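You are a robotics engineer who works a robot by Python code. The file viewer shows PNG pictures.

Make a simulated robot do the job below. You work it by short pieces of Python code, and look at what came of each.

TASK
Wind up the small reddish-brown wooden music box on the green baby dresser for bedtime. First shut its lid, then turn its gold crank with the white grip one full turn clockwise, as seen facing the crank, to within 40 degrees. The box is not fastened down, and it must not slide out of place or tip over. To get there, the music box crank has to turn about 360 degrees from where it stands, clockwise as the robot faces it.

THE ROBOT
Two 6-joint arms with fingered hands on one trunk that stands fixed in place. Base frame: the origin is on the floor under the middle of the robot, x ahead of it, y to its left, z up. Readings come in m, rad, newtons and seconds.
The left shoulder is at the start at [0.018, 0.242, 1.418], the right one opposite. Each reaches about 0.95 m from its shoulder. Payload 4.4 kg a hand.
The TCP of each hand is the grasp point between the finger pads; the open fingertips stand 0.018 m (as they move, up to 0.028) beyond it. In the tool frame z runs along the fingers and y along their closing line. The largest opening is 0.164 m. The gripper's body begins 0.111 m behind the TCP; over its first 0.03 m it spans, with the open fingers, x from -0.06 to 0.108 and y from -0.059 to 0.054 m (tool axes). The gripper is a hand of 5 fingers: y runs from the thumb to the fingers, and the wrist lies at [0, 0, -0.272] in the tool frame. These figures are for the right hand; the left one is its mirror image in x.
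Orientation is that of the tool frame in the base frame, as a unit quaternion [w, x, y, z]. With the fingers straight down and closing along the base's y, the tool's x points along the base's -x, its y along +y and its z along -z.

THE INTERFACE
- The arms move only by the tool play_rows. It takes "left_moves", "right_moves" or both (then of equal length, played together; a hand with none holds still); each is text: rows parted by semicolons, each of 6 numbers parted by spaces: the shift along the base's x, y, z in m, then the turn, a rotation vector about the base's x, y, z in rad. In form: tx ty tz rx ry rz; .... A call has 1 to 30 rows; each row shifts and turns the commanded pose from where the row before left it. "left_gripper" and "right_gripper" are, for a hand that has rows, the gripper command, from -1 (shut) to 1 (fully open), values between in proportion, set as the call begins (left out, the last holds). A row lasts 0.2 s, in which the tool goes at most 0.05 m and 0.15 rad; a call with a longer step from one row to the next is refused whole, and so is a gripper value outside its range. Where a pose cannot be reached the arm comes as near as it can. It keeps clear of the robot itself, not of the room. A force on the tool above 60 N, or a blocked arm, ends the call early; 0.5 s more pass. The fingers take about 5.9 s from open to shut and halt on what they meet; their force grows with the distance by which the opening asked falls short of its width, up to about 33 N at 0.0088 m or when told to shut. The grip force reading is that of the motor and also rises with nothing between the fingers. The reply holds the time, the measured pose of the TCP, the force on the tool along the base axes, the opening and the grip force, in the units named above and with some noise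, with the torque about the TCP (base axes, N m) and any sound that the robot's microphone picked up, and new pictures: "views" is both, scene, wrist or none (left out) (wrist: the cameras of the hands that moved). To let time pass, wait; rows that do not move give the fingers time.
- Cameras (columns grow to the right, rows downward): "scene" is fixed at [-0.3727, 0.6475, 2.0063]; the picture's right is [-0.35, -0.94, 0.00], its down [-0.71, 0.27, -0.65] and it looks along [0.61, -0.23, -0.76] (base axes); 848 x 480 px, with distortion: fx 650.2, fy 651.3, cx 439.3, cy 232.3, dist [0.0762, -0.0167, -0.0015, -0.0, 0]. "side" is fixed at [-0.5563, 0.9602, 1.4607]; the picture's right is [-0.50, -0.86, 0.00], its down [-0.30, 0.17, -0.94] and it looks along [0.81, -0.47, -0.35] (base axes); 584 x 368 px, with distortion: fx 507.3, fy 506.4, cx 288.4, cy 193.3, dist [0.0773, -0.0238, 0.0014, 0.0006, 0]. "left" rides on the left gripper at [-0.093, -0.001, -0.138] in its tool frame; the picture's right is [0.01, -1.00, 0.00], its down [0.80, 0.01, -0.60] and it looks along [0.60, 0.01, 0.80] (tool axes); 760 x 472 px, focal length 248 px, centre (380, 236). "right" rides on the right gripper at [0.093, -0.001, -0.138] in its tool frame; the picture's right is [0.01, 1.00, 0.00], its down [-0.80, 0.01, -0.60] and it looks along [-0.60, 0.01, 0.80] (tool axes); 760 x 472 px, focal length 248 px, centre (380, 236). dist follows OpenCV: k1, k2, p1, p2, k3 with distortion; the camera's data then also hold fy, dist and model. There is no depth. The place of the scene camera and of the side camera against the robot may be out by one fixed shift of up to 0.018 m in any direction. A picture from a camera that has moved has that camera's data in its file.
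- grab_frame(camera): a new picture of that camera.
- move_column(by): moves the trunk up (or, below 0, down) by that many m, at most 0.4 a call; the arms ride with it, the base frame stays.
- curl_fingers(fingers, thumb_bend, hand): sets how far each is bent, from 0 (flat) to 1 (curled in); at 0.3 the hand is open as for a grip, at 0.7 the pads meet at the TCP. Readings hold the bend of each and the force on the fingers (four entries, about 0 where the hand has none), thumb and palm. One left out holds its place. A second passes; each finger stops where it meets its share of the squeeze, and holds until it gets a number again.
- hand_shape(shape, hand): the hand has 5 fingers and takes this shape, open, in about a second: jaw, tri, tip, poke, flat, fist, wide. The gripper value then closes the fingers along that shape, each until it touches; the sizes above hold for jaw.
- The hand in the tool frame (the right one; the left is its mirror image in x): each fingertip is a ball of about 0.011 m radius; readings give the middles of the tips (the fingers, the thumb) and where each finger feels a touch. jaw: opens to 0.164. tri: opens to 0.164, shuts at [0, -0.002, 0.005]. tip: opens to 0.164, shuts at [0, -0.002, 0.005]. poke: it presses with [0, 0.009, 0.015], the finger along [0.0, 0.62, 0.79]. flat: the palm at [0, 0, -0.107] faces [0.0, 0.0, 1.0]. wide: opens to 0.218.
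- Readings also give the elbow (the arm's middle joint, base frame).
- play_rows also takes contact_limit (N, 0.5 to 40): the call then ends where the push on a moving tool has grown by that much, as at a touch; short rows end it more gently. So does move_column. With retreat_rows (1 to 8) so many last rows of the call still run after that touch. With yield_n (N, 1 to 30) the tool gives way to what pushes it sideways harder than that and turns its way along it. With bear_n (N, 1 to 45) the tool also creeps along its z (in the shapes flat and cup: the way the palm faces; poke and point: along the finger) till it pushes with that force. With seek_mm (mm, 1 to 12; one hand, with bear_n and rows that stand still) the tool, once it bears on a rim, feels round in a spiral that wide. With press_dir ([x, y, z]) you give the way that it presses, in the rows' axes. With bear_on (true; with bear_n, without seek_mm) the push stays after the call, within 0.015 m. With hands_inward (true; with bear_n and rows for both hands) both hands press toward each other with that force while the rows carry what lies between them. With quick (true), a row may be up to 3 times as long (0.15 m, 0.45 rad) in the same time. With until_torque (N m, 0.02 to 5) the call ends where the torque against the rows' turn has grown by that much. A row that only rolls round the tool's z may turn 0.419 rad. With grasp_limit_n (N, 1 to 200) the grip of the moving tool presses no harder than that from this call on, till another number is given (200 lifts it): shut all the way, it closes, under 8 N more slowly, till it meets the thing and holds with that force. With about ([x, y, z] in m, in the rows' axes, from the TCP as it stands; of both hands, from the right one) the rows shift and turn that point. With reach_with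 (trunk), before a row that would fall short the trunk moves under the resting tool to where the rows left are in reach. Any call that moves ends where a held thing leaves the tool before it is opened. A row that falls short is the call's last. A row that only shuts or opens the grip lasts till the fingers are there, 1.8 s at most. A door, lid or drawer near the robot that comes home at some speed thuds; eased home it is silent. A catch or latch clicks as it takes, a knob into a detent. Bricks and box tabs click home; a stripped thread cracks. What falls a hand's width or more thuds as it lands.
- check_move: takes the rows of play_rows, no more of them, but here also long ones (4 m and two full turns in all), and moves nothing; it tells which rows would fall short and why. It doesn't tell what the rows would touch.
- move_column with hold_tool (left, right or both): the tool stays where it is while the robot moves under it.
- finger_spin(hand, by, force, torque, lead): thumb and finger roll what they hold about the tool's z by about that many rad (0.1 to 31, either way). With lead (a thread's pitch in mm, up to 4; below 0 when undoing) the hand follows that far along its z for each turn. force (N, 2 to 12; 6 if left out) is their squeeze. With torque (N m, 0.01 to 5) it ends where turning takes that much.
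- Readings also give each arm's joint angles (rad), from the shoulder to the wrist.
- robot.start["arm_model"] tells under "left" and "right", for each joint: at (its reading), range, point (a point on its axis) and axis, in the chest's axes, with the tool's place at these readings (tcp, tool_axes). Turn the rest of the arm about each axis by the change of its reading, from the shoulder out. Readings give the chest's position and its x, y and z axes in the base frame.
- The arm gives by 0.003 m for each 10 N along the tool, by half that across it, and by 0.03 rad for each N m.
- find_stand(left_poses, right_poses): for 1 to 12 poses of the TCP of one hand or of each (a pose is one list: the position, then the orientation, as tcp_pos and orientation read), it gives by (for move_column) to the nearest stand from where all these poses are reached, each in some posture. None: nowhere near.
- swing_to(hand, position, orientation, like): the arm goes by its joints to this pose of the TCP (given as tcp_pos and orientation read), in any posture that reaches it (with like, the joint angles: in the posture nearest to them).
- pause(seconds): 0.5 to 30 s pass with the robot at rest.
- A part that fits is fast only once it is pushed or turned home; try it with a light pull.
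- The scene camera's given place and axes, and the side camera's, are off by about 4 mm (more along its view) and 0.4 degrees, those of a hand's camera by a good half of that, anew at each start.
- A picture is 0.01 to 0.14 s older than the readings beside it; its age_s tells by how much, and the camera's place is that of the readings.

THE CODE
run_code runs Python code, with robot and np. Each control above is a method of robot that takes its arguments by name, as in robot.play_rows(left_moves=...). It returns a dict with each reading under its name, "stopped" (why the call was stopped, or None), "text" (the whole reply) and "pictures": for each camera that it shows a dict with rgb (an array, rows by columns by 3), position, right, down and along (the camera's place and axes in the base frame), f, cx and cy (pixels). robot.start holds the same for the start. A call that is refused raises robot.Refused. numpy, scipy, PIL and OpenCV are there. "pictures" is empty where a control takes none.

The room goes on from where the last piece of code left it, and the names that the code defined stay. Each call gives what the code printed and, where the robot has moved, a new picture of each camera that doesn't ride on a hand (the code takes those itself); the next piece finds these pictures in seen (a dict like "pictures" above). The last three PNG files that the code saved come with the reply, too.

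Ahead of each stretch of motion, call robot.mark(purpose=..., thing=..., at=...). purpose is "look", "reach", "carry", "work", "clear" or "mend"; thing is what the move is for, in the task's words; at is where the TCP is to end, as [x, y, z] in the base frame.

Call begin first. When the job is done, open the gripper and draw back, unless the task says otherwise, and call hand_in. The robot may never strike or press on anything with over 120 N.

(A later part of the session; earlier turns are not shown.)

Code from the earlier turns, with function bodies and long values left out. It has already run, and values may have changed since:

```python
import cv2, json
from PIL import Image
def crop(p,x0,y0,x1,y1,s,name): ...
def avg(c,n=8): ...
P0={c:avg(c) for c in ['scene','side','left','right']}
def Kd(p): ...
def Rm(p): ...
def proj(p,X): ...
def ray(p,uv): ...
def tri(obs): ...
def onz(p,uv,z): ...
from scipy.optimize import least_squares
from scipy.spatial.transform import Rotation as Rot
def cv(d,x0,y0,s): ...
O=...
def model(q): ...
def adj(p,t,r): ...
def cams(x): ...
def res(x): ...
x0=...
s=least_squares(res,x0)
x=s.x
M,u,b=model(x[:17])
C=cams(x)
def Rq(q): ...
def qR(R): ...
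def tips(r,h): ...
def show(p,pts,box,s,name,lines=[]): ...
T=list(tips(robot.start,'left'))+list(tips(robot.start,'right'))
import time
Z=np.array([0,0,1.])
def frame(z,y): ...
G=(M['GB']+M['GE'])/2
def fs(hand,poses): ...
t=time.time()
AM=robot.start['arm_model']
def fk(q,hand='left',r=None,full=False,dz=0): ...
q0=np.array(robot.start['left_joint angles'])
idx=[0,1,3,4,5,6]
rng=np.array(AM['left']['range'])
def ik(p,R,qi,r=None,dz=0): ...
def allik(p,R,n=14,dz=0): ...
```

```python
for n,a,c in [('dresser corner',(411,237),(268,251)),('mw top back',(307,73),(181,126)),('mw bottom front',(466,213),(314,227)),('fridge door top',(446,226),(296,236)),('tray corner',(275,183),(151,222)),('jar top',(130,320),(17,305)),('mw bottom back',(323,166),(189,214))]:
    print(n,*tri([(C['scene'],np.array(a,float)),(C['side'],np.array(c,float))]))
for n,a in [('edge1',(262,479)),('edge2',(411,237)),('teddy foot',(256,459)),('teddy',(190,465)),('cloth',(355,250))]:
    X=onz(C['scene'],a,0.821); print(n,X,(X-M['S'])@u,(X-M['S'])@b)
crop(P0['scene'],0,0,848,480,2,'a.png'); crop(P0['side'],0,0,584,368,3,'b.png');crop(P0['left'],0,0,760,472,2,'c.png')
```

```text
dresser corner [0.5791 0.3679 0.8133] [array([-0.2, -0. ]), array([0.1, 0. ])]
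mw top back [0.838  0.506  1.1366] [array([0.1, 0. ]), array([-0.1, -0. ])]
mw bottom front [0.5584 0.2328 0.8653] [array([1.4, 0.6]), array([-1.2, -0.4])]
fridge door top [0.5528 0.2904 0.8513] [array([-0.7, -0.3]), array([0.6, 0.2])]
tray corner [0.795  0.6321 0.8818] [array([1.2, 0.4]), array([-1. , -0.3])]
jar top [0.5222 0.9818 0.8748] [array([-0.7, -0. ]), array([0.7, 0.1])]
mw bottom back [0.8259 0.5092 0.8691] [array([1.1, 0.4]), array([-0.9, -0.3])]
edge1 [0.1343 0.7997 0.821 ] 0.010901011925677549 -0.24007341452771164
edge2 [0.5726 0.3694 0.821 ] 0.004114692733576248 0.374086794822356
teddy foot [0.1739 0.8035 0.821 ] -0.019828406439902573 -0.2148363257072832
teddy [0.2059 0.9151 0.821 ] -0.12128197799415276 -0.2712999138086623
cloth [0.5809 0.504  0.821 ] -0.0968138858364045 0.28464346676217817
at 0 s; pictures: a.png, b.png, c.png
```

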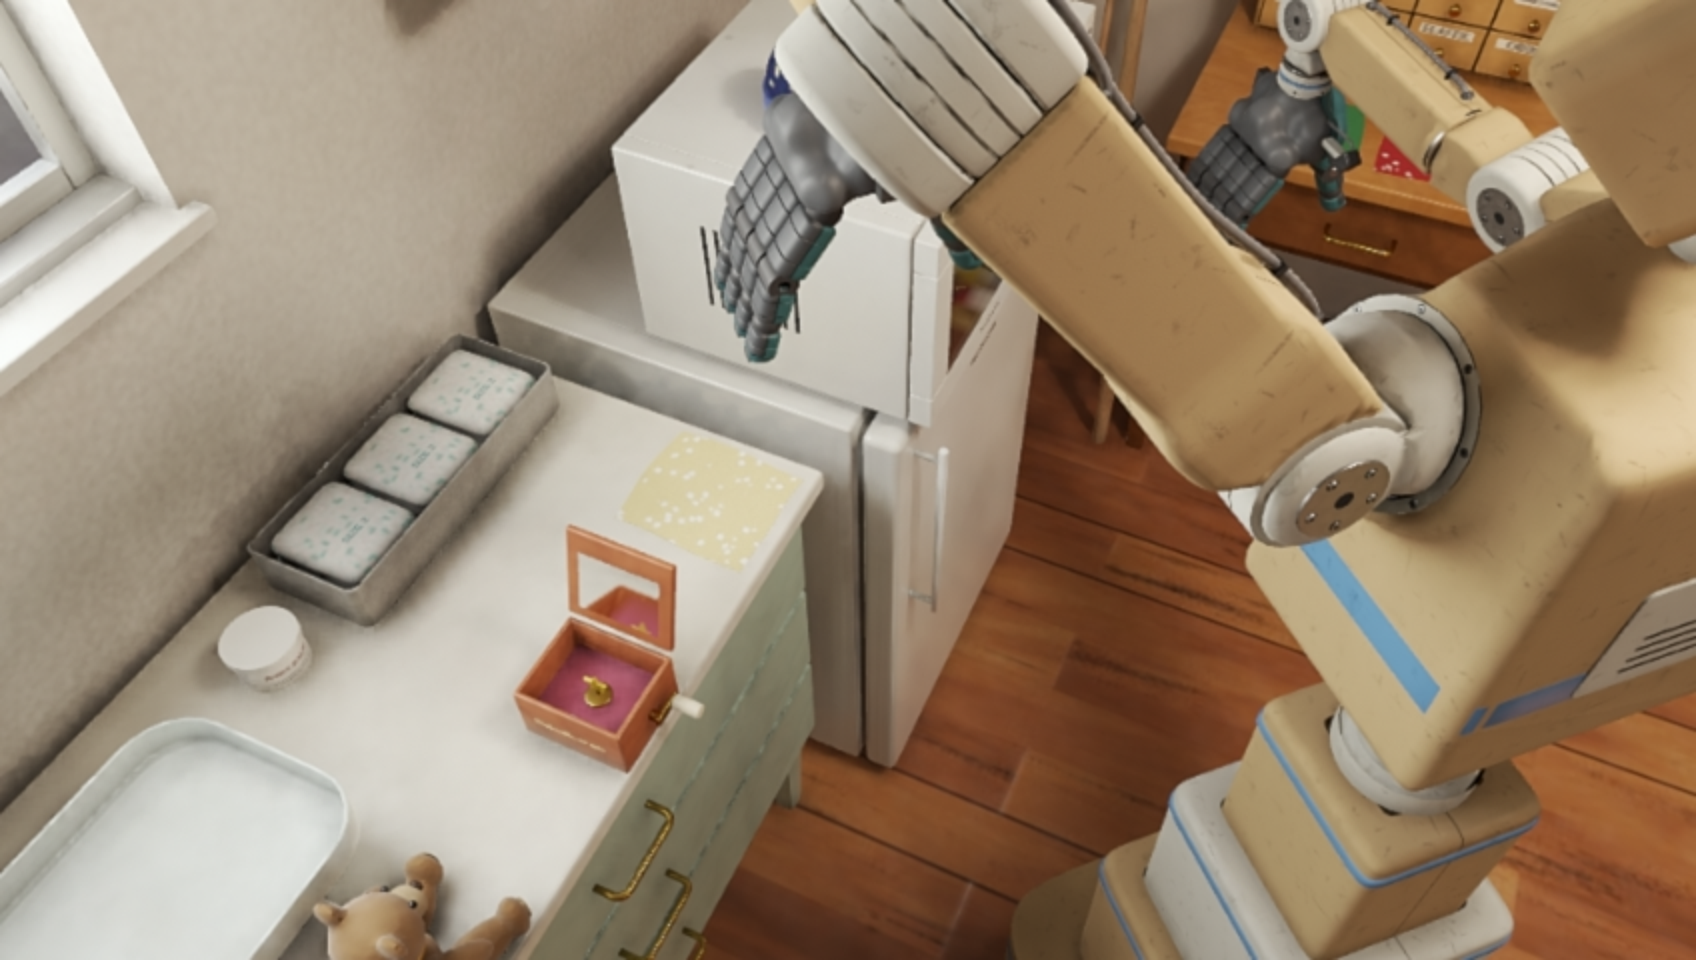

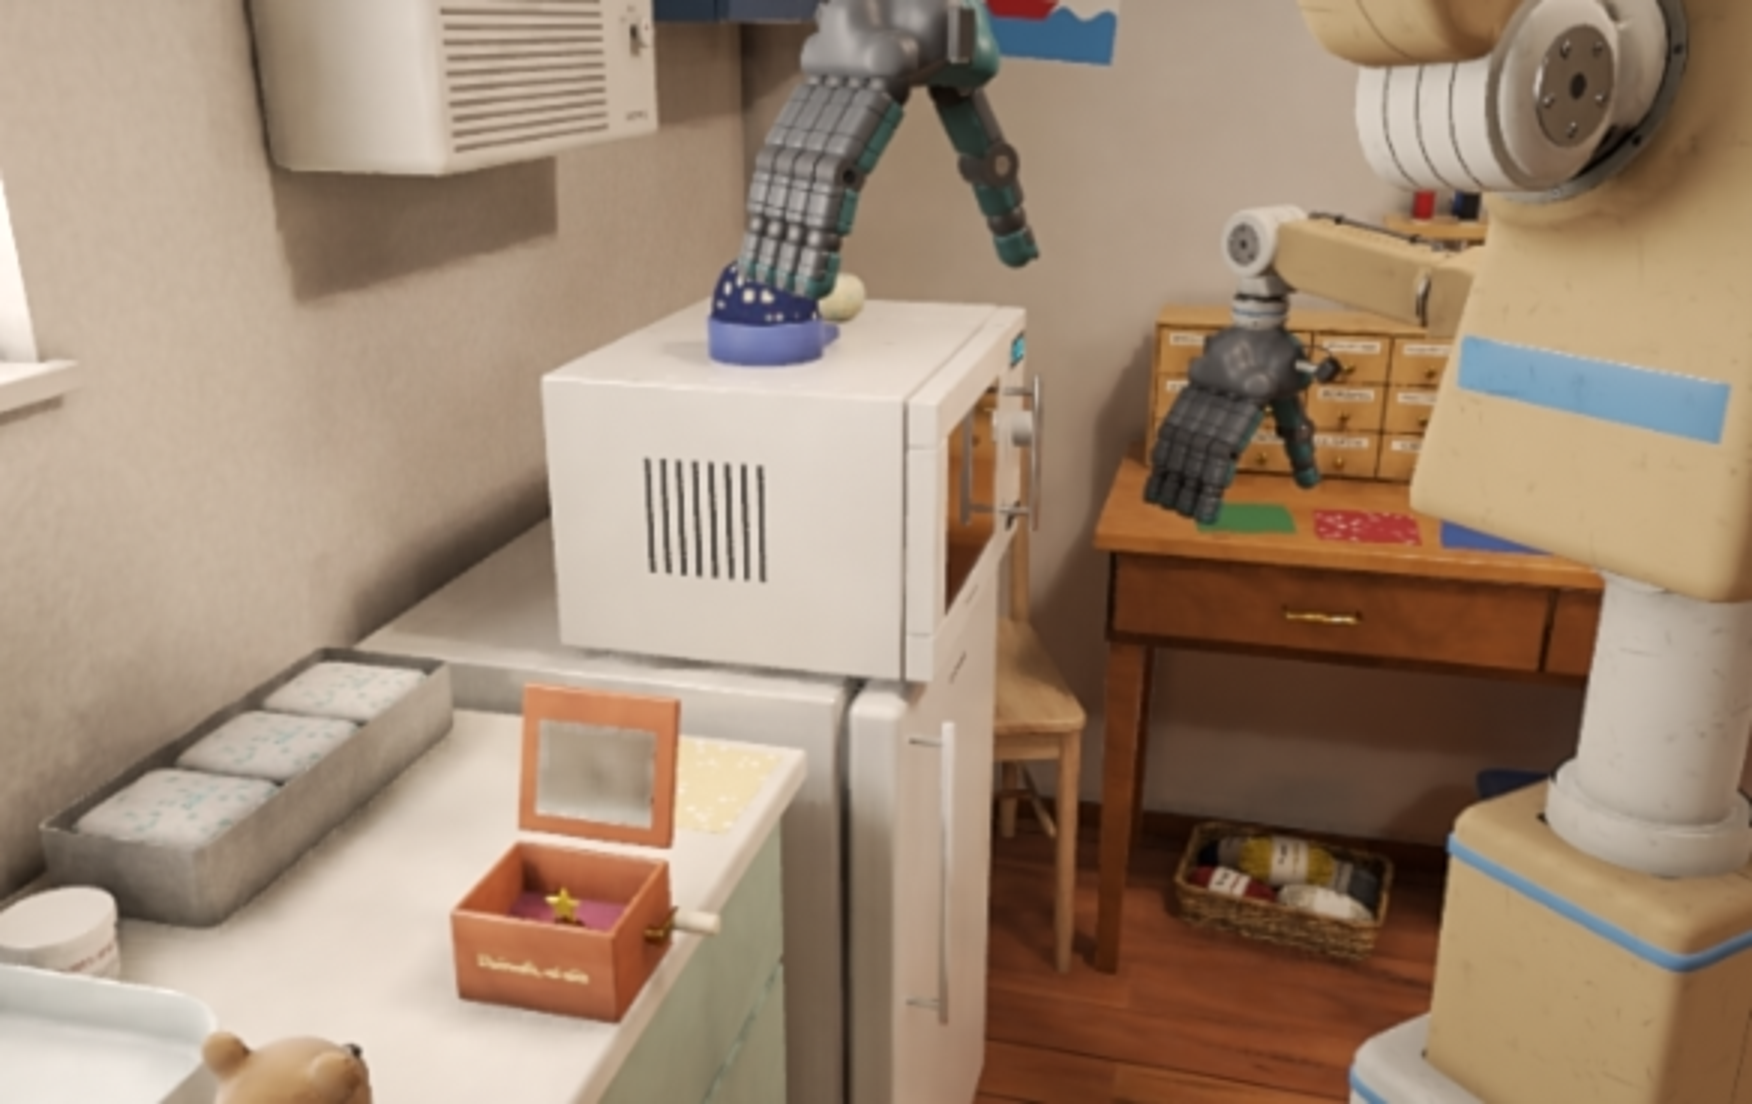

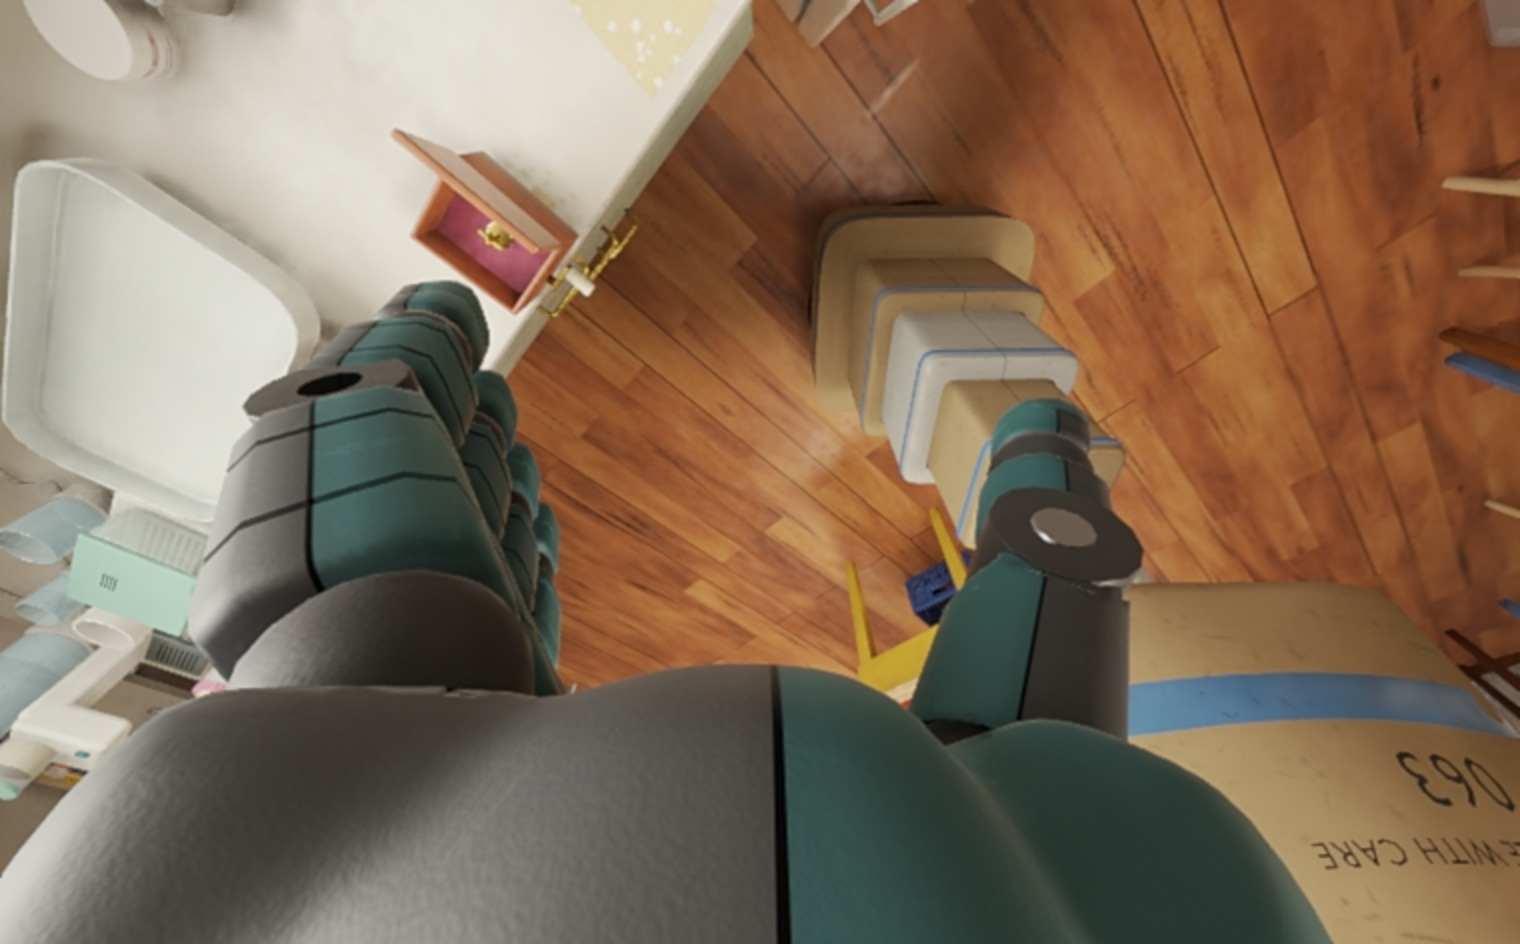

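```python
def setgeom(q):
    global M,u,b,HG
    M,u,b=model(q); HG=M['BTR']+0.005*b+0.004*Z   # hinge point on the crank-side face
setgeom(x[:17])
def Rhand(phi,tilt):
    z=-u*np.cos(tilt)-Z*np.sin(tilt); up=-u*np.sin(tilt)+Z*np.cos(tilt)
    return frame(z,b*np.sin(phi)+up*np.cos(phi))
def lidpt(th,s,n,du): return HG+s*(-b*np.cos(th)+Z*np.sin(th))+n*(b*np.sin(th)+Z*np.cos(th))+du*u
d2r=np.radians
for tilt in (10,20):
  for br,qi in (('neg',[-0.55,0.39,0,1.62,-1.24,-0.59,0.35]),('pos',[-0.55,0.39,0,1.62,1.9,0.59,-2.79])):
    print(tilt,br); q=np.array(qi)
    for th,ph,du in [(105,92,0.09),(105,92,-0.005),(80,70,-0.005),(50,42,-0.005),(25,20,-0.005),(0,-3,-0.005),(0,-3,0.07)]:
        q,e=ik(lidpt(d2r(th),0.105,0,du),Rhand(d2r(ph),d2r(tilt)),q); print('  ',th,np.round(q,2),round(e,4))
    for a in (0,90,180,270):
        q,e=ik(M['S']+0.04*u+0.028*(b*np.cos(d2r(a))-Z*np.sin(d2r(a))),Rhand(0,d2r(tilt)),q); print('  c',a,np.round(q,2),round(e,4))
def rows_from(poses,p0,R0):
    out=[]
    for p,R in poses:
        out.append(np.r_[p-p0,Rot.from_matrix(R@R0.T).as_rotvec()]); p0,R0=p,R
    return np.array(out)
def txt(rows): return '; '.join(' '.join('%.5f'%v for v in r) for r in rows)
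Ppre=lidpt(d2r(105),0.10,0,0.09)+0.015*Z; Rpre=Rhand(d2r(92),d2r(15))
qpre,e=ik(Ppre,Rpre,[-0.55,0.39,0,1.62,-1.24,-0.59,0.35]); print(Ppre,qpre,e)
for t in np.linspace(0,1,11):
    p,R,J=fk(q0+(qpre-q0)*t,full=True); print(round(t,1),p,R[:,2],R[:,1],J[3])
```

```text
10 neg
   105 [-0.7   0.17  0.    2.05 -1.34 -0.65  0.07] 0.0
   105 [-0.51  0.43  0.    1.91 -1.09 -0.76  0.05] 0.0
   80 [-0.59  0.54  0.    1.9  -1.09 -0.77  0.57] 0.0
   50 [-0.64  0.6   0.    1.8  -1.2  -0.73  1.29] 0.0
   25 [-0.63  0.58  0.    1.65 -1.37 -0.68  1.87] 0.0
   0 [-0.56  0.53  0.    1.46 -1.58 -0.66  2.47] 0.0
   0 [-0.7   0.42  0.    1.58 -1.71 -0.69  2.49] 0.0
  c 0 [-0.5   0.3   0.    1.45 -1.74 -0.67  2.33] 0.0
  c 90 [-0.48  0.32  0.    1.3  -1.87 -0.7   2.52] 0.0
  c 180 [-0.56  0.39  0.    1.41 -1.77 -0.68  2.48] 0.0
  c 270 [-0.58  0.37  0.    1.56 -1.64 -0.67  2.29] 0.0
10 pos
   105 [-0.7   0.17  0.    2.03  1.74  0.64 -3.  ] 0.0067
   105 [-0.51  0.43  0.    1.87  1.97  0.73 -3.  ] 0.0106
   80 [-0.59  0.54  0.    1.9   2.05  0.77 -2.57] 0.0
   50 [-0.64  0.6   0.    1.8   1.94  0.73 -1.85] 0.0
   25 [-0.63  0.58  0.    1.65  1.77  0.68 -1.27] 0.0
   0 [-0.56  0.53  0.    1.46  1.56  0.66 -0.68] 0.0
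   0 [-0.7   0.42  0.    1.58  1.43  0.69 -0.65] 0.0
  c 0 [-0.5   0.3   0.    1.45  1.4   0.67 -0.81] 0.0
  c 90 [-0.48  0.32  0.    1.3   1.27  0.7  -0.62] 0.0
  c 180 [-0.56  0.39  0.    1.41  1.37  0.68 -0.66] 0.0
  c 270 [-0.58  0.37  0.    1.56  1.5   0.67 -0.86] 0.0
20 neg
   105 [-0.7   0.26  0.    2.18 -0.88 -0.76 -0.29] 0.0
   105 [-0.51  0.54  0.    2.02 -0.69 -0.87 -0.2 ] 0.0
   80 [-0.61  0.68  0.    2.02 -0.69 -0.85  0.35] 0.0
   50 [-0.68  0.74  0.    1.92 -0.78 -0.77  1.04] 0.0
   25 [-0.67  0.7   0.    1.78 -0.92 -0.67  1.57] 0.0
   0 [-0.62  0.62  0.    1.62 -1.11 -0.58  2.1 ] 0.0
   0 [-0.76  0.5   0.    1.74 -1.26 -0.6   2.14] 0.0
  c 0 [-0.55  0.36  0.    1.63 -1.25 -0.59  1.91] 0.0
  c 90 [-0.54  0.38  0.    1.5  -1.42 -0.56  2.12] 0.0
  c 180 [-0.62  0.46  0.    1.59 -1.31 -0.57  2.09] 0.0
  c 270 [-0.63  0.45  0.    1.72 -1.15 -0.61  1.89] 0.0
20 pos
   105 [-0.75  0.27  0.    2.05  1.91  0.61 -3.  ] 0.0456
   105 [-0.57  0.56  0.    1.92  2.19  0.7  -3.  ] 0.0459
   80 [-0.61  0.68  0.    2.02  2.46  0.85 -2.79] 0.0
   50 [-0.68  0.74  0.    1.92  2.36  0.77 -2.1 ] 0.0
   25 [-0.67  0.7   0.    1.78  2.22  0.67 -1.58] 0.0
   0 [-0.62  0.62  0.    1.62  2.03  0.58 -1.04] 0.0
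   0 [-0.76  0.5   0.    1.74  1.88  0.6  -1.01] 0.0
  c 0 [-0.55  0.36  0.    1.63  1.89  0.59 -1.23] 0.0
  c 90 [-0.54  0.38  0.    1.5   1.73  0.56 -1.02] 0.0
  c 180 [-0.62  0.46  0.    1.59  1.83  0.57 -1.05] 0.0
  c 270 [-0.63  0.45  0.    1.72  1.99  0.61 -1.25] 0.0
[0.3031 0.5182 1.0042] [-0.716   0.2251  0.      2.1523 -1.0604 -0.7045 -0.1615] 2.2898871425480702e-11
0.0 [0.3638 0.3908 1.3066] [ 0.0074  0.002  -1.    ] [0.0026 1.     0.002 ] [0.0634 0.4606 1.695 ]
0.1 [0.3954 0.3653 1.2581] [ 0.1327 -0.2423 -0.9611] [-0.1302  0.957  -0.2592] [0.0657 0.518  1.6368]
0.2 [0.4241 0.3409 1.2238] [ 0.2767 -0.4457 -0.8514] [-0.2672  0.8153 -0.5137] [0.0575 0.5612 1.5683]
0.3 [0.4501 0.3252 1.2014] [ 0.4395 -0.5759 -0.6894] [-0.385   0.5726 -0.7238] [0.0386 0.5879 1.4937]
0.4 [0.4719 0.3238 1.1866] [ 0.6123 -0.6098 -0.5032] [-0.4554  0.2483 -0.855 ] [0.01   0.5964 1.4178]
0.5 [0.4863 0.3393 1.1734] [ 0.7776 -0.5382 -0.325 ] [-0.4508 -0.117  -0.885 ] [-0.0261  0.586   1.345 ]
0.6 [0.4887 0.3706 1.1561] [ 0.9114 -0.3679 -0.1846] [-0.3529 -0.4678 -0.8103] [-0.0669  0.5571  1.2795]
0.7 [0.4743 0.4129 1.1307] [ 0.9871 -0.1214 -0.1043] [-0.1601 -0.744  -0.6488] [-0.1088  0.5112  1.2246]
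0.8 [0.439  0.4581 1.0954] [ 0.9817  0.1653 -0.0945] [ 0.1086 -0.8936 -0.4357] [-0.1478  0.4507  1.1828]
0.9 [0.3814 0.4965 1.0518] [ 0.881   0.4482 -0.1515] [ 0.413  -0.8847 -0.216 ] [-0.18    0.3789  1.1555]
1.0 [0.3031 0.5182 1.0042] [ 0.6843  0.6817 -0.2588] [ 0.699  -0.7144 -0.0337] [-0.202   0.2996  1.143 ]
at 0 s; pictures: none, as the robot has not moved
```

```python
p_s=np.array(robot.start['left_tcp_pos']); R_s=Rq(robot.start['left_orientation'])
ts=np.linspace(0,1,21)
def qpath(c,t):
    q=q0+(qpre-q0)*t; q=q.copy(); c=c.reshape(2,6)
    q[idx]+=c[0]*np.sin(np.pi*t)+c[1]*np.sin(2*np.pi*t); return q
pf0,Rf0=fk(q0); rv=Rot.from_matrix(Rpre@Rf0.T).as_rotvec(); print(np.linalg.norm(rv))
def cost(c):
    r=[]
    for t in ts[1:-1]:
        p,R=fk(qpath(c,t))
        r+=list((p-(pf0+(Ppre-pf0)*t))/0.04)+list(Rot.from_matrix(R@(Rot.from_rotvec(rv*t).as_matrix()@Rf0).T).as_rotvec()/0.3)
    return np.r_[r,c*4]
so=least_squares(cost,np.zeros(12),max_nfev=30); cc=so.x
for t in ts[::2]:
    q=qpath(cc,t);p,R,J=fk(q,full=True); print(round(t,1),np.round(q,2),p,R[:,2],'elb',J[3],'wr',J[5])
N=30
tt=np.linspace(0,1,N+1)[1:]; tt=0.55*tt+0.45*(3*tt**2-2*tt**3)
poses=[]
for t in tt:
    p,R=fk(qpath(cc,t)); poses.append((p+(p_s-pf0)*(1-t),Rot.from_rotvec(Rot.from_matrix(R_s@Rf0.T).as_rotvec()*(1-t)).as_matrix()@R))
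rows=rows_from(poses,p_s,R_s); print(np.linalg.norm(rows[:,:3],axis=1).max(),np.linalg.norm(rows[:,3:],axis=1).max(),np.linalg.norm(rows[:,3:],axis=1).sum())
print(robot.check_move(left_moves=txt(rows))['text'])
print(robot.check_move(left_moves=txt(rows_from([(Ppre,Rpre)],p_s,R_s)))['text'])
```

```text
2.5516521302194572
0.0 [-0.07  2.48  0.    2.05 -0.75  1.13 -1.27] [0.3638 0.3908 1.3066] [ 0.0074  0.002  -1.    ] elb [0.0634 0.4606 1.695 ] wr [0.3618 0.3903 1.5786]
0.1 [-0.32  3.    0.    1.99 -0.66  1.13 -1.7 ] [0.3535 0.4286 1.3149] [-0.206   0.4263 -0.8808] elb [0.1432 0.3002 1.7453] wr [0.4096 0.3126 1.5545]
0.2 [-0.53  3.25  0.    1.95 -0.62  1.03 -1.95] [0.3623 0.4327 1.2737] [-0.2748  0.5865 -0.7619] elb [0.2117 0.2197 1.7129] wr [0.4371 0.2733 1.481 ]
0.3 [-0.67  3.09  0.    1.97 -0.65  0.79 -1.9 ] [0.364  0.4431 1.1844] [-0.2223  0.4085 -0.8853] elb [0.2369 0.2863 1.6902] wr [0.4245 0.3321 1.4252]
0.4 [-0.73  2.49  0.    2.05 -0.75  0.42 -1.55] [0.371  0.4273 1.0932] [ 0.0926 -0.1078 -0.9899] elb [0.1659 0.4763 1.6358] wr [0.3459 0.4567 1.3625]
0.5 [-0.72  1.61  0.    2.15 -0.9  -0.03 -1.  ] [0.414  0.4042 1.0858] [ 0.7406 -0.3518 -0.5725] elb [-0.0303  0.5928  1.4413] wr [0.2125 0.4999 1.2415]
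0.6 [-0.69  0.71  0.    2.25 -1.04 -0.46 -0.42] [0.4045 0.4624 1.1208] [ 0.9701  0.2297 -0.0787] elb [-0.1758  0.4552  1.2082] wr [0.1406 0.3999 1.1422]
0.7 [-0.66  0.04  0.    2.31 -1.14 -0.77  0.01] [0.3202 0.4962 1.0853] [ 0.6365  0.7571 -0.1477] elb [-0.1767  0.239   1.1199] wr [0.147  0.2903 1.1255]
0.8 [-0.65 -0.24  0.    2.31 -1.18 -0.9   0.18] [0.2711 0.479  1.039 ] [ 0.4074  0.8532 -0.3257] elb [-0.1505  0.1426  1.1208] wr [0.1603 0.2469 1.1276]
0.9 [-0.67 -0.13  0.    2.25 -1.14 -0.85  0.09] [0.2763 0.4871 1.0168] [ 0.4724  0.8219 -0.3184] elb [-0.1685  0.179   1.1212] wr [0.1478 0.2636 1.1034]
1.0 [-0.72  0.23  0.    2.15 -1.06 -0.7  -0.16] [0.3031 0.5182 1.0042] [ 0.6843  0.6817 -0.2588] elb [-0.202   0.2996  1.143 ] wr [0.1169 0.3327 1.0746]
0.041017758941147696 0.6232499362384539 7.440302095803526
left hand would fall short: row 1, 2, 3, 4, 5, 6, 7, 8, 9, 10, 11, 12, 15, 21, 22, 23, 24, 25, 26 (row 1: joint 2 at its end (1 is at the shoulder); short by 0.004 m and 0.052 rad; another posture of the arm reaches the last pose; with reach_with the robot looks for a place from which the rows are in reach)
left fingertips at the last pose, as now bent (base frame): [[0.36, 0.448, 0.961], [0.366, 0.452, 0.989], [0.372, 0.457, 1.016], [0.378, 0.461, 1.044], [0.235, 0.589, 1.009]]
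left hand would fall short: row 1 (row 1: joint 2 at its end (1 is at the shoulder); short by 0.316 m and 2.461 rad; another posture of the arm reaches the last pose; with reach_with the robot looks for a place from which the rows are in reach)
left fingertips at the last pose, as now bent (base frame): [[0.36, 0.448, 0.96], [0.366, 0.452, 0.988], [0.372, 0.457, 1.015], [0.378, 0.461, 1.043], [0.235, 0.588, 1.009]]
at 0 s; pictures: scene, side
```

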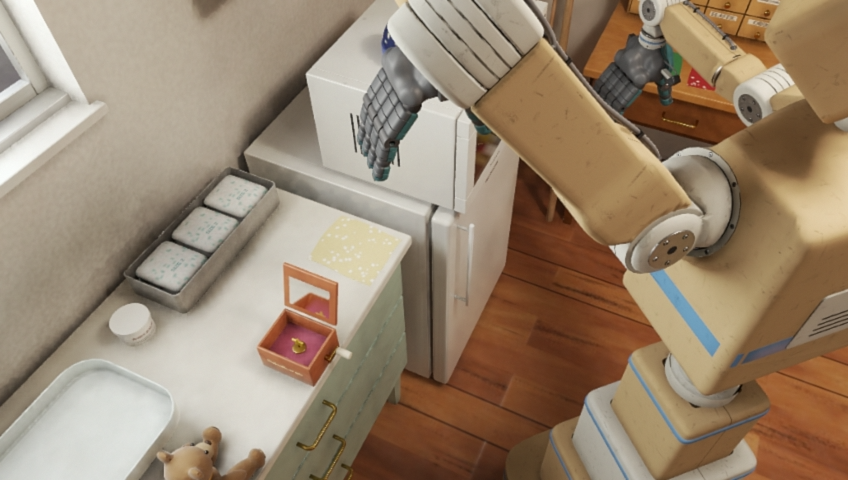

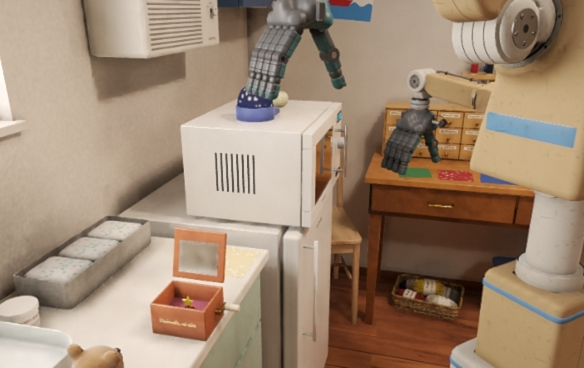

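```python
def cost(c):
    r=[];pp,RR=pf0,Rf0;qq=q0
    for t in ts[1:]:
        q=qpath(c,t);p,R=fk(q)
        r+=list((p-pp)/0.02)+list(Rot.from_matrix(R@RR.T).as_rotvec()/0.12)+list((q-qq)/0.15)
        r+=list((p-(pf0+(Ppre-pf0)*t))/0.15)
        pp,RR,qq=p,R,q
    return np.array(r)
so=least_squares(cost,np.zeros(12),max_nfev=30); cc=so.x
for t in ts[::2]:
    q=qpath(cc,t);p,R,J=fk(q,full=True); print(round(t,1),np.round(q,2),p,R[:,2],'elb',J[3],'wr',J[5])
def mkposes(N=30):
    tt=np.linspace(0,1,N+1)[1:]; tt=0.65*tt+0.35*(3*tt**2-2*tt**3)
    poses=[]
    for t in tt:
        p,R=fk(qpath(cc,t)); poses.append((p+(p_s-pf0)*(1-t),Rot.from_rotvec(Rot.from_matrix(R_s@Rf0.T).as_rotvec()*(1-t)).as_matrix()@R))
    return poses
poses=mkposes()
rows=rows_from(poses,p_s,R_s); print(np.linalg.norm(rows[:,:3],axis=1).max(),np.linalg.norm(rows[:,3:],axis=1).max(),np.linalg.norm(rows[:,3:],axis=1).sum())
print(robot.check_move(left_moves=txt(rows))['text'])
```

```text
0.0 [-0.07  2.48  0.    2.05 -0.75  1.13 -1.27] [0.3638 0.3908 1.3066] [ 0.0074  0.002  -1.    ] elb [0.0634 0.4606 1.695 ] wr [0.3618 0.3903 1.5786]
0.1 [-0.19  2.35  0.    2.01 -0.73  1.01 -1.12] [0.3849 0.3913 1.2597] [ 0.0493 -0.158  -0.9862] elb [0.0776 0.4956 1.6598] wr [0.3715 0.4343 1.5279]
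0.2 [-0.31  2.21  0.    1.97 -0.72  0.87 -0.97] [0.4001 0.3953 1.2095] [ 0.1241 -0.3031 -0.9449] elb [0.0792 0.5304 1.6156] wr [0.3664 0.4778 1.4665]
0.3 [-0.43  2.03  0.    1.96 -0.73  0.7  -0.85] [0.4086 0.4006 1.1568] [ 0.2462 -0.4218 -0.8726] elb [0.0633 0.5634 1.5606] wr [0.3416 0.5153 1.3942]
0.4 [-0.54  1.82  0.    1.97 -0.74  0.5  -0.74] [0.4106 0.4073 1.1075] [ 0.4194 -0.4829 -0.7688] elb [0.0265 0.5876 1.496 ] wr [0.2965 0.5387 1.3166]
0.5 [-0.64  1.57  0.    2.   -0.77  0.28 -0.64] [0.4075 0.4191 1.0689] [ 0.623  -0.4474 -0.6417] elb [-0.0291  0.5936  1.4262] wr [0.238  0.5408 1.2435]
0.6 [-0.71  1.31  0.    2.04 -0.81  0.05 -0.56] [0.3994 0.4396 1.0448] [ 0.8083 -0.2976 -0.5081] elb [-0.0933  0.5742  1.3566] wr [0.1796 0.5205 1.183 ]
0.7 [-0.75  1.03  0.    2.08 -0.86 -0.16 -0.47] [0.385  0.4675 1.0326] [ 0.9204 -0.0575 -0.3868] elb [-0.1515  0.5289  1.2911] wr [0.1346 0.4832 1.1378]
0.8 [-0.76  0.76  0.    2.11 -0.92 -0.36 -0.37] [0.3633 0.4956 1.0258] [ 0.9304  0.2178 -0.2949] elb [-0.1914  0.4634  1.2317] wr [0.1102 0.4363 1.1061]
0.9 [-0.75  0.49  0.    2.14 -0.99 -0.54 -0.27] [0.3357 0.5146 1.0178] [ 0.8444  0.475  -0.2478] elb [-0.2076  0.3851  1.1809] wr [0.106  0.3854 1.0852]
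1.0 [-0.72  0.23  0.    2.15 -1.06 -0.7  -0.16] [0.3031 0.5182 1.0042] [ 0.6843  0.6817 -0.2588] elb [-0.202   0.2996  1.143 ] wr [0.1169 0.3327 1.0746]
0.019341227098752262 0.16060924794390188 3.759786858738807
left hand would fall short: row 16, 17, 18, 19, 20, 21, 22, 23, 24, 25, 26, 27, 28, 29, 30 (row 16: joint 1 at its end (1 is at the shoulder); short by 0.01 m and 0.105 rad; another posture of the arm reaches the last pose; with reach_with the robot looks for a place from which the rows are in reach)
left fingertips at the last pose, as now bent (base frame): [[0.36, 0.448, 0.96], [0.366, 0.453, 0.988], [0.372, 0.457, 1.015], [0.378, 0.462, 1.043], [0.234, 0.589, 1.009]]
at 0 s; pictures: scene, side
```

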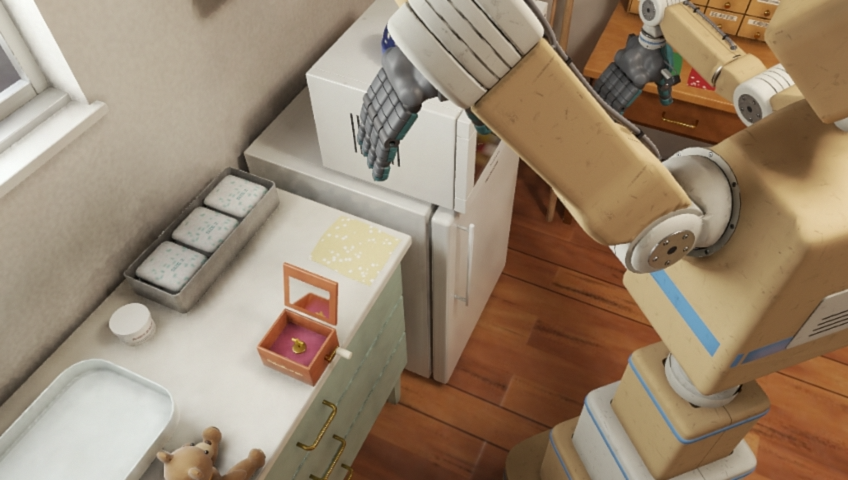

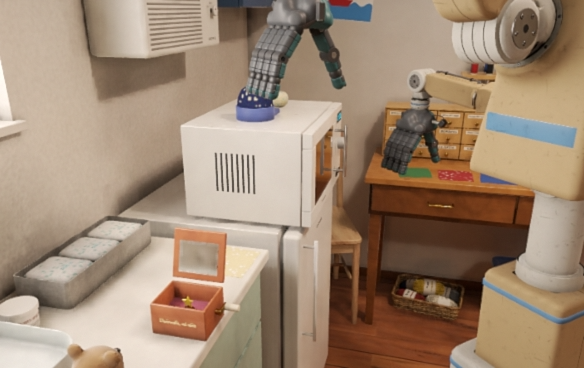

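```python
for i in range(10,30,2): print(i+1,fs('left',[poses[i]]))
print('pre',fs('left',[poses[-1]]))
for tilt in (10,15,20):
    for th,ph,du in [(105,92,-0.005),(80,70,-0.005),(50,42,-0.005),(25,20,-0.005),(0,-3,-0.005),(0,-3,0.07)]:
        print(tilt,th,du,fs('left',[(lidpt(d2r(th),0.115,0,du),Rhand(d2r(ph),d2r(tilt)))]))
    print([fs('left',[(M['S']+0.04*u+0.028*(b*np.cos(d2r(a))-Z*np.sin(d2r(a))),Rhand(0,d2r(tilt)))]) for a in (0,90,180,270)])
for n in (13,14,15,16,17): print(n,robot.check_move(left_moves=txt(rows[:n]))['text'].split('\n')[0])
c_opt=cc.copy()
for k in (0,0.5):
    cc=c_opt*k; rr=rows_from(mkposes(),p_s,R_s); print(k,np.linalg.norm(rr[:,3:],axis=1).max(),robot.check_move(left_moves=txt(rr))['text'].split('\n')[0])
```

```text
11 by: 0.0
13 by: 0.0
15 by: 0.0
17 by: 0.0
19 by: 0.0
21 by: 0.0
23 by: 0.0
25 by: 0.0
27 by: 0.0
29 by: 0.0
pre by: 0.0
10 105 -0.005 by: 0.0
10 80 -0.005 by: 0.0
10 50 -0.005 by: 0.0
10 25 -0.005 by: 0.0
10 0 -0.005 by: 0.0
10 0 0.07 by: 0.0
['by: 0.0', 'by: -0.1', 'by: -0.1', 'by: 0.0']
15 105 -0.005 by: 0.0
15 80 -0.005 by: 0.0
15 50 -0.005 by: 0.0
15 25 -0.005 by: 0.0
15 0 -0.005 by: 0.0
15 0 0.07 by: 0.0
['by: 0.0', 'by: -0.1', 'by: 0.0', 'by: 0.0']
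20 105 -0.005 by: 0.0
20 80 -0.005 by: 0.0
20 50 -0.005 by: 0.0
20 25 -0.005 by: 0.0
20 0 -0.005 by: 0.0
20 0 0.07 by: 0.0
['by: 0.0', 'by: 0.0', 'by: 0.0', 'by: 0.0']
13 every row is in reach
14 every row is in reach
15 every row is in reach
16 left hand would fall short: row 16 (row 16: joint 1 at its end (1 is at the shoulder); short by 0.01 m and 0.105 rad; another posture of the arm reaches the last pose; with reach_with the robot looks for a place from which the rows are in reach)
17 left hand would fall short: row 16, 17 (row 16: joint 1 at its end (1 is at the shoulder); short by 0.01 m and 0.105 rad; another posture of the arm reaches the last pose; with reach_with the robot looks for a place from which the rows are in reach)
0 0.1539031700300215 left hand would fall short: row 17, 18, 19, 20, 21, 22, 23, 24, 25, 26, 27, 28, 29, 30 (row 17: joint 1, 2 at its end (1 is at the shoulder); short by 0.015 m and 0.157 rad; another posture of the arm reaches the last pose; with reach_with the robot looks for a place from which the rows are in reach)
0.5 0.15743577445636497 left hand would fall short: row 16, 17, 18, 19, 20, 21, 22, 23, 24, 25, 26, 27, 28, 29, 30 (row 16: joint 1 at its end (1 is at the shoulder); short by 0.006 m and 0.07 rad; another posture of the arm reaches the last pose; with reach_with the robot looks for a place from which the rows are in reach)
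at 0 s; pictures: scene, side
```

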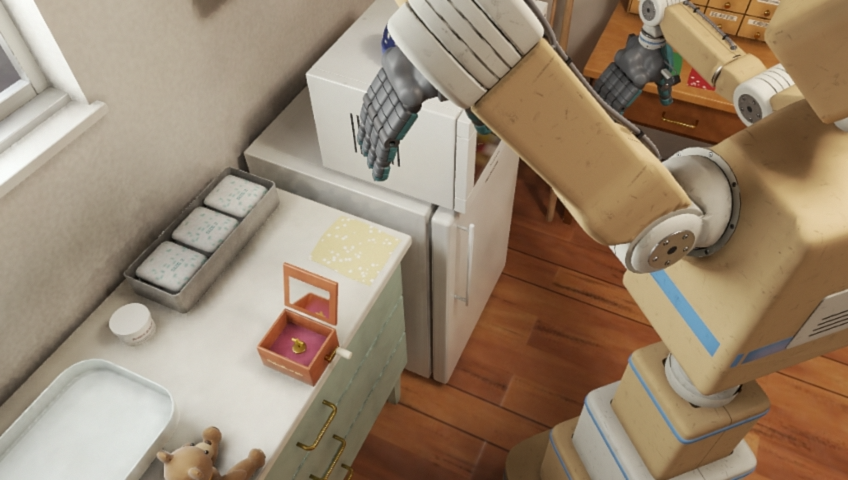

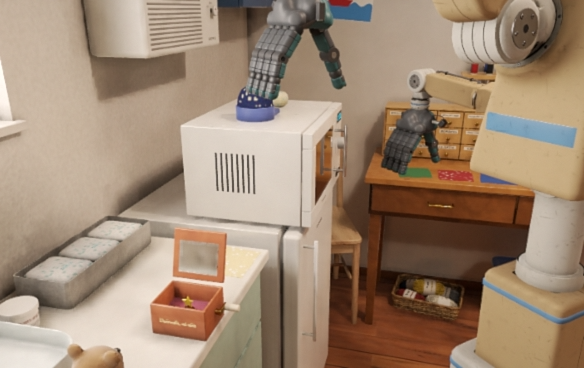

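```python
cc=c_opt
def brief(r):
    print({k.replace('left_',''):r[k] for k in r if k in('stopped','clock') or k.startswith('left_') or 'sound' in k or 'chest pos' in k})
print(np.linalg.norm(rows[:11,3:],axis=1))
Ppre2=Ppre+0.005*u
robot.mark(purpose='reach',thing='music box lid',at=[float(v) for v in Ppre2])
r=robot.play_rows(left_moves=txt(rows[:11]),left_gripper=-0.68); brief(r)
if r['stopped'] is None:
    r=robot.swing_to(hand='left',position=[float(v) for v in Ppre2],orientation=[float(v) for v in qR(Rpre)],like=[float(v) for v in qpre]); print(r['text'])
L1=avg('left',5); r1=r
crop(L1,0,0,760,472,2,'a.png')
```

```text
[0.067  0.0746 0.082  0.0891 0.0961 0.1028 0.1093 0.1158 0.1222 0.1285 0.1347]
{'stopped': None, 'clock': 2.9, 'tcp_pos': [0.4184, 0.404, 1.1284], 'orientation': [0.032, -0.446, 0.847, -0.289], 'wrist_force': [0.7, -0.9, -0.1], 'moment': [-0.02, -0.02, 0.0], 'grip_width': 0.0279, 'grasp_force': 4.1, 'shape': 'jaw', 'bend': [0.64, 0.62], 'finger forces': [0.0, 0.0, 0.0, 0.1, 0.0, 0.1], 'fingertips': [[-0.0437, 0.0235, 0.0058], [-0.0138, 0.0227, 0.0061], [0.0142, 0.0235, 0.0063], [0.0431, 0.0234, 0.0056], [0.0003, -0.0296, 0.0031]], 'joint angles': [-0.56, 2.051, 0.0, 1.96, -0.52, 0.546, -0.955], 'elbow': [0.0662, 0.5657, 1.56], 'chest position': [0.0089, 0.0028, 1.4163]}
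clock: 8.3
left_tcp_pos: [0.3004, 0.5142, 1.0046]
left_orientation: [-0.245, 0.739, 0.291, 0.557]
left_wrist_force: [0.2, -0.7, -0.1]
left_moment: [0.02, -0.02, -0.02]
left_grip_width: 0.0273
left_grasp_force: 0.1
left_shape: jaw
left_bend: [0.64, 0.63]
left_finger forces: [0.0, 0.1, 0.1, 0.0, 0.1, 0.0]
left_fingertips: [[-0.0436, 0.0247, 0.0059], [-0.0138, 0.0242, 0.0059], [0.0145, 0.0238, 0.0061], [0.0424, 0.0239, 0.0065], [-0.0004, -0.0272, 0.0029]]
left_joint angles: [-0.74, 0.201, 0.0, 2.173, -1.079, -0.693, -0.166]
left_elbow: [-0.2087, 0.2889, 1.1458]
right_tcp_pos: [0.6614, -0.2416, 0.9601]
right_orientation: [-0.001, 0.0, 1.0, -0.001]
right_wrist_force: [0.4, 0.1, -0.1]
right_moment: [0.02, -0.03, -0.02]
right_grip_width: 0.1637
right_grasp_force: 0.1
right_shape: jaw
right_bend: [0.3, 0.3]
right_finger forces: [0.1, 0.1, 0.0, 0.0, 0.0, 0.0]
right_fingertips: [[0.0426, 0.0936, 0.0071], [0.0142, 0.0931, 0.007], [-0.0142, 0.0932, 0.0069], [-0.0433, 0.0937, 0.0072], [-0.0003, -0.0957, 0.0043]]
right_joint angles: [0.894, 0.209, 0.0, 0.815, 0.243, -1.684, -1.47]
right_elbow: [0.3314, -0.2678, 1.2259]
trunk travel left (down, up): [-0.67, 0.072]
chest position: [0.0065, 0.0011, 1.4167]
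chest axes: [[1.0, 0.0, -0.0052], [0.0, 1.0, -0.0007], [0.0052, 0.0007, 1.0]]
at 8 s; pictures: scene, side, a.png
```

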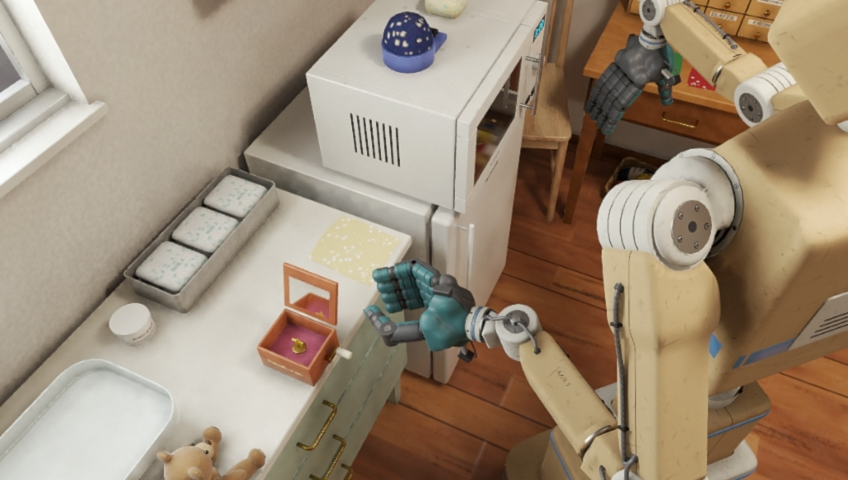

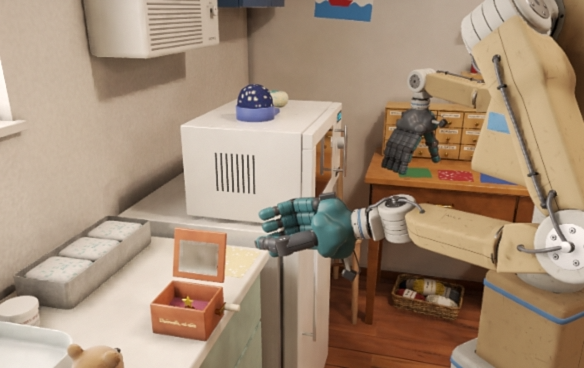

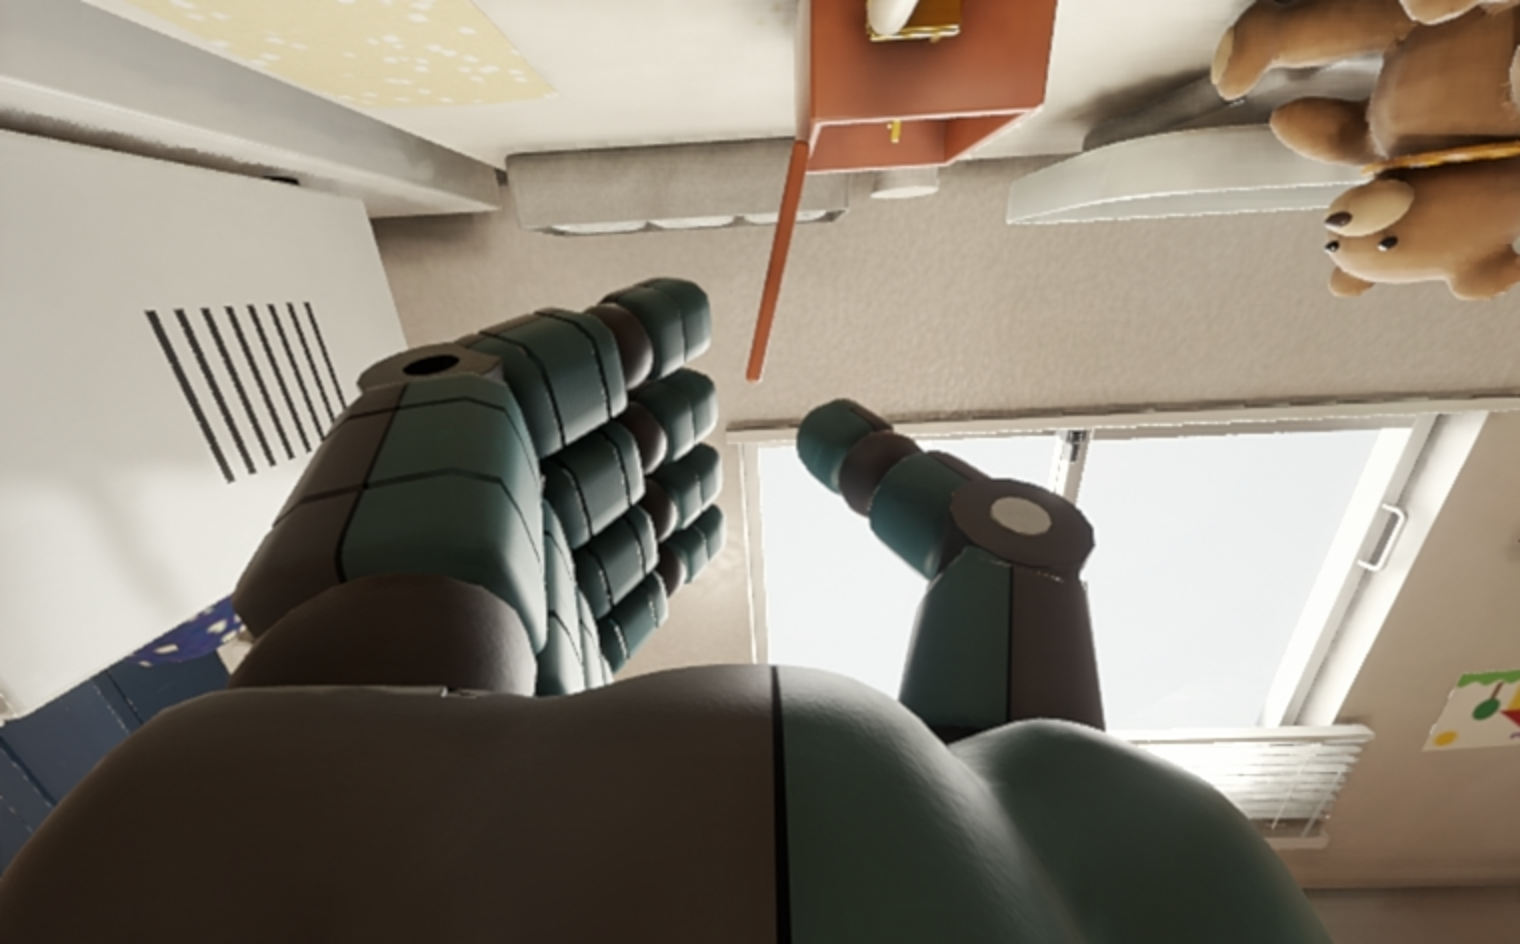

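```python
S1={c:avg(c,4) for c in('scene','side')}
def withrgb(c,p): d=dict(c); d['rgb']=p['rgb']; return d
show(L1,list(M.values())+list(tips(r1,'left')),(340,0,560,210),6,'a.png')
T=list(tips(r1,'left'))
show(withrgb(C['scene'],S1['scene']),T,(340,245,450,355),8,'b.png')
show(withrgb(C['side'],S1['side']),T,(235,180,335,270),8,'c.png')
print({k:v for k,v in L1.items() if k!='rgb'})
```

```text
{'position': array([0.1838, 0.4068, 0.9498]), 'right': array([-0.6985,  0.7139,  0.0497]), 'down': array([-0.233 , -0.2924,  0.9275]), 'along': array([0.6766, 0.6363, 0.3706]), 'f': 247.6, 'cx': 380.0, 'cy': 236.0, 'age_s': 0.039}
at 8 s; pictures: a.png, b.png, c.png
```

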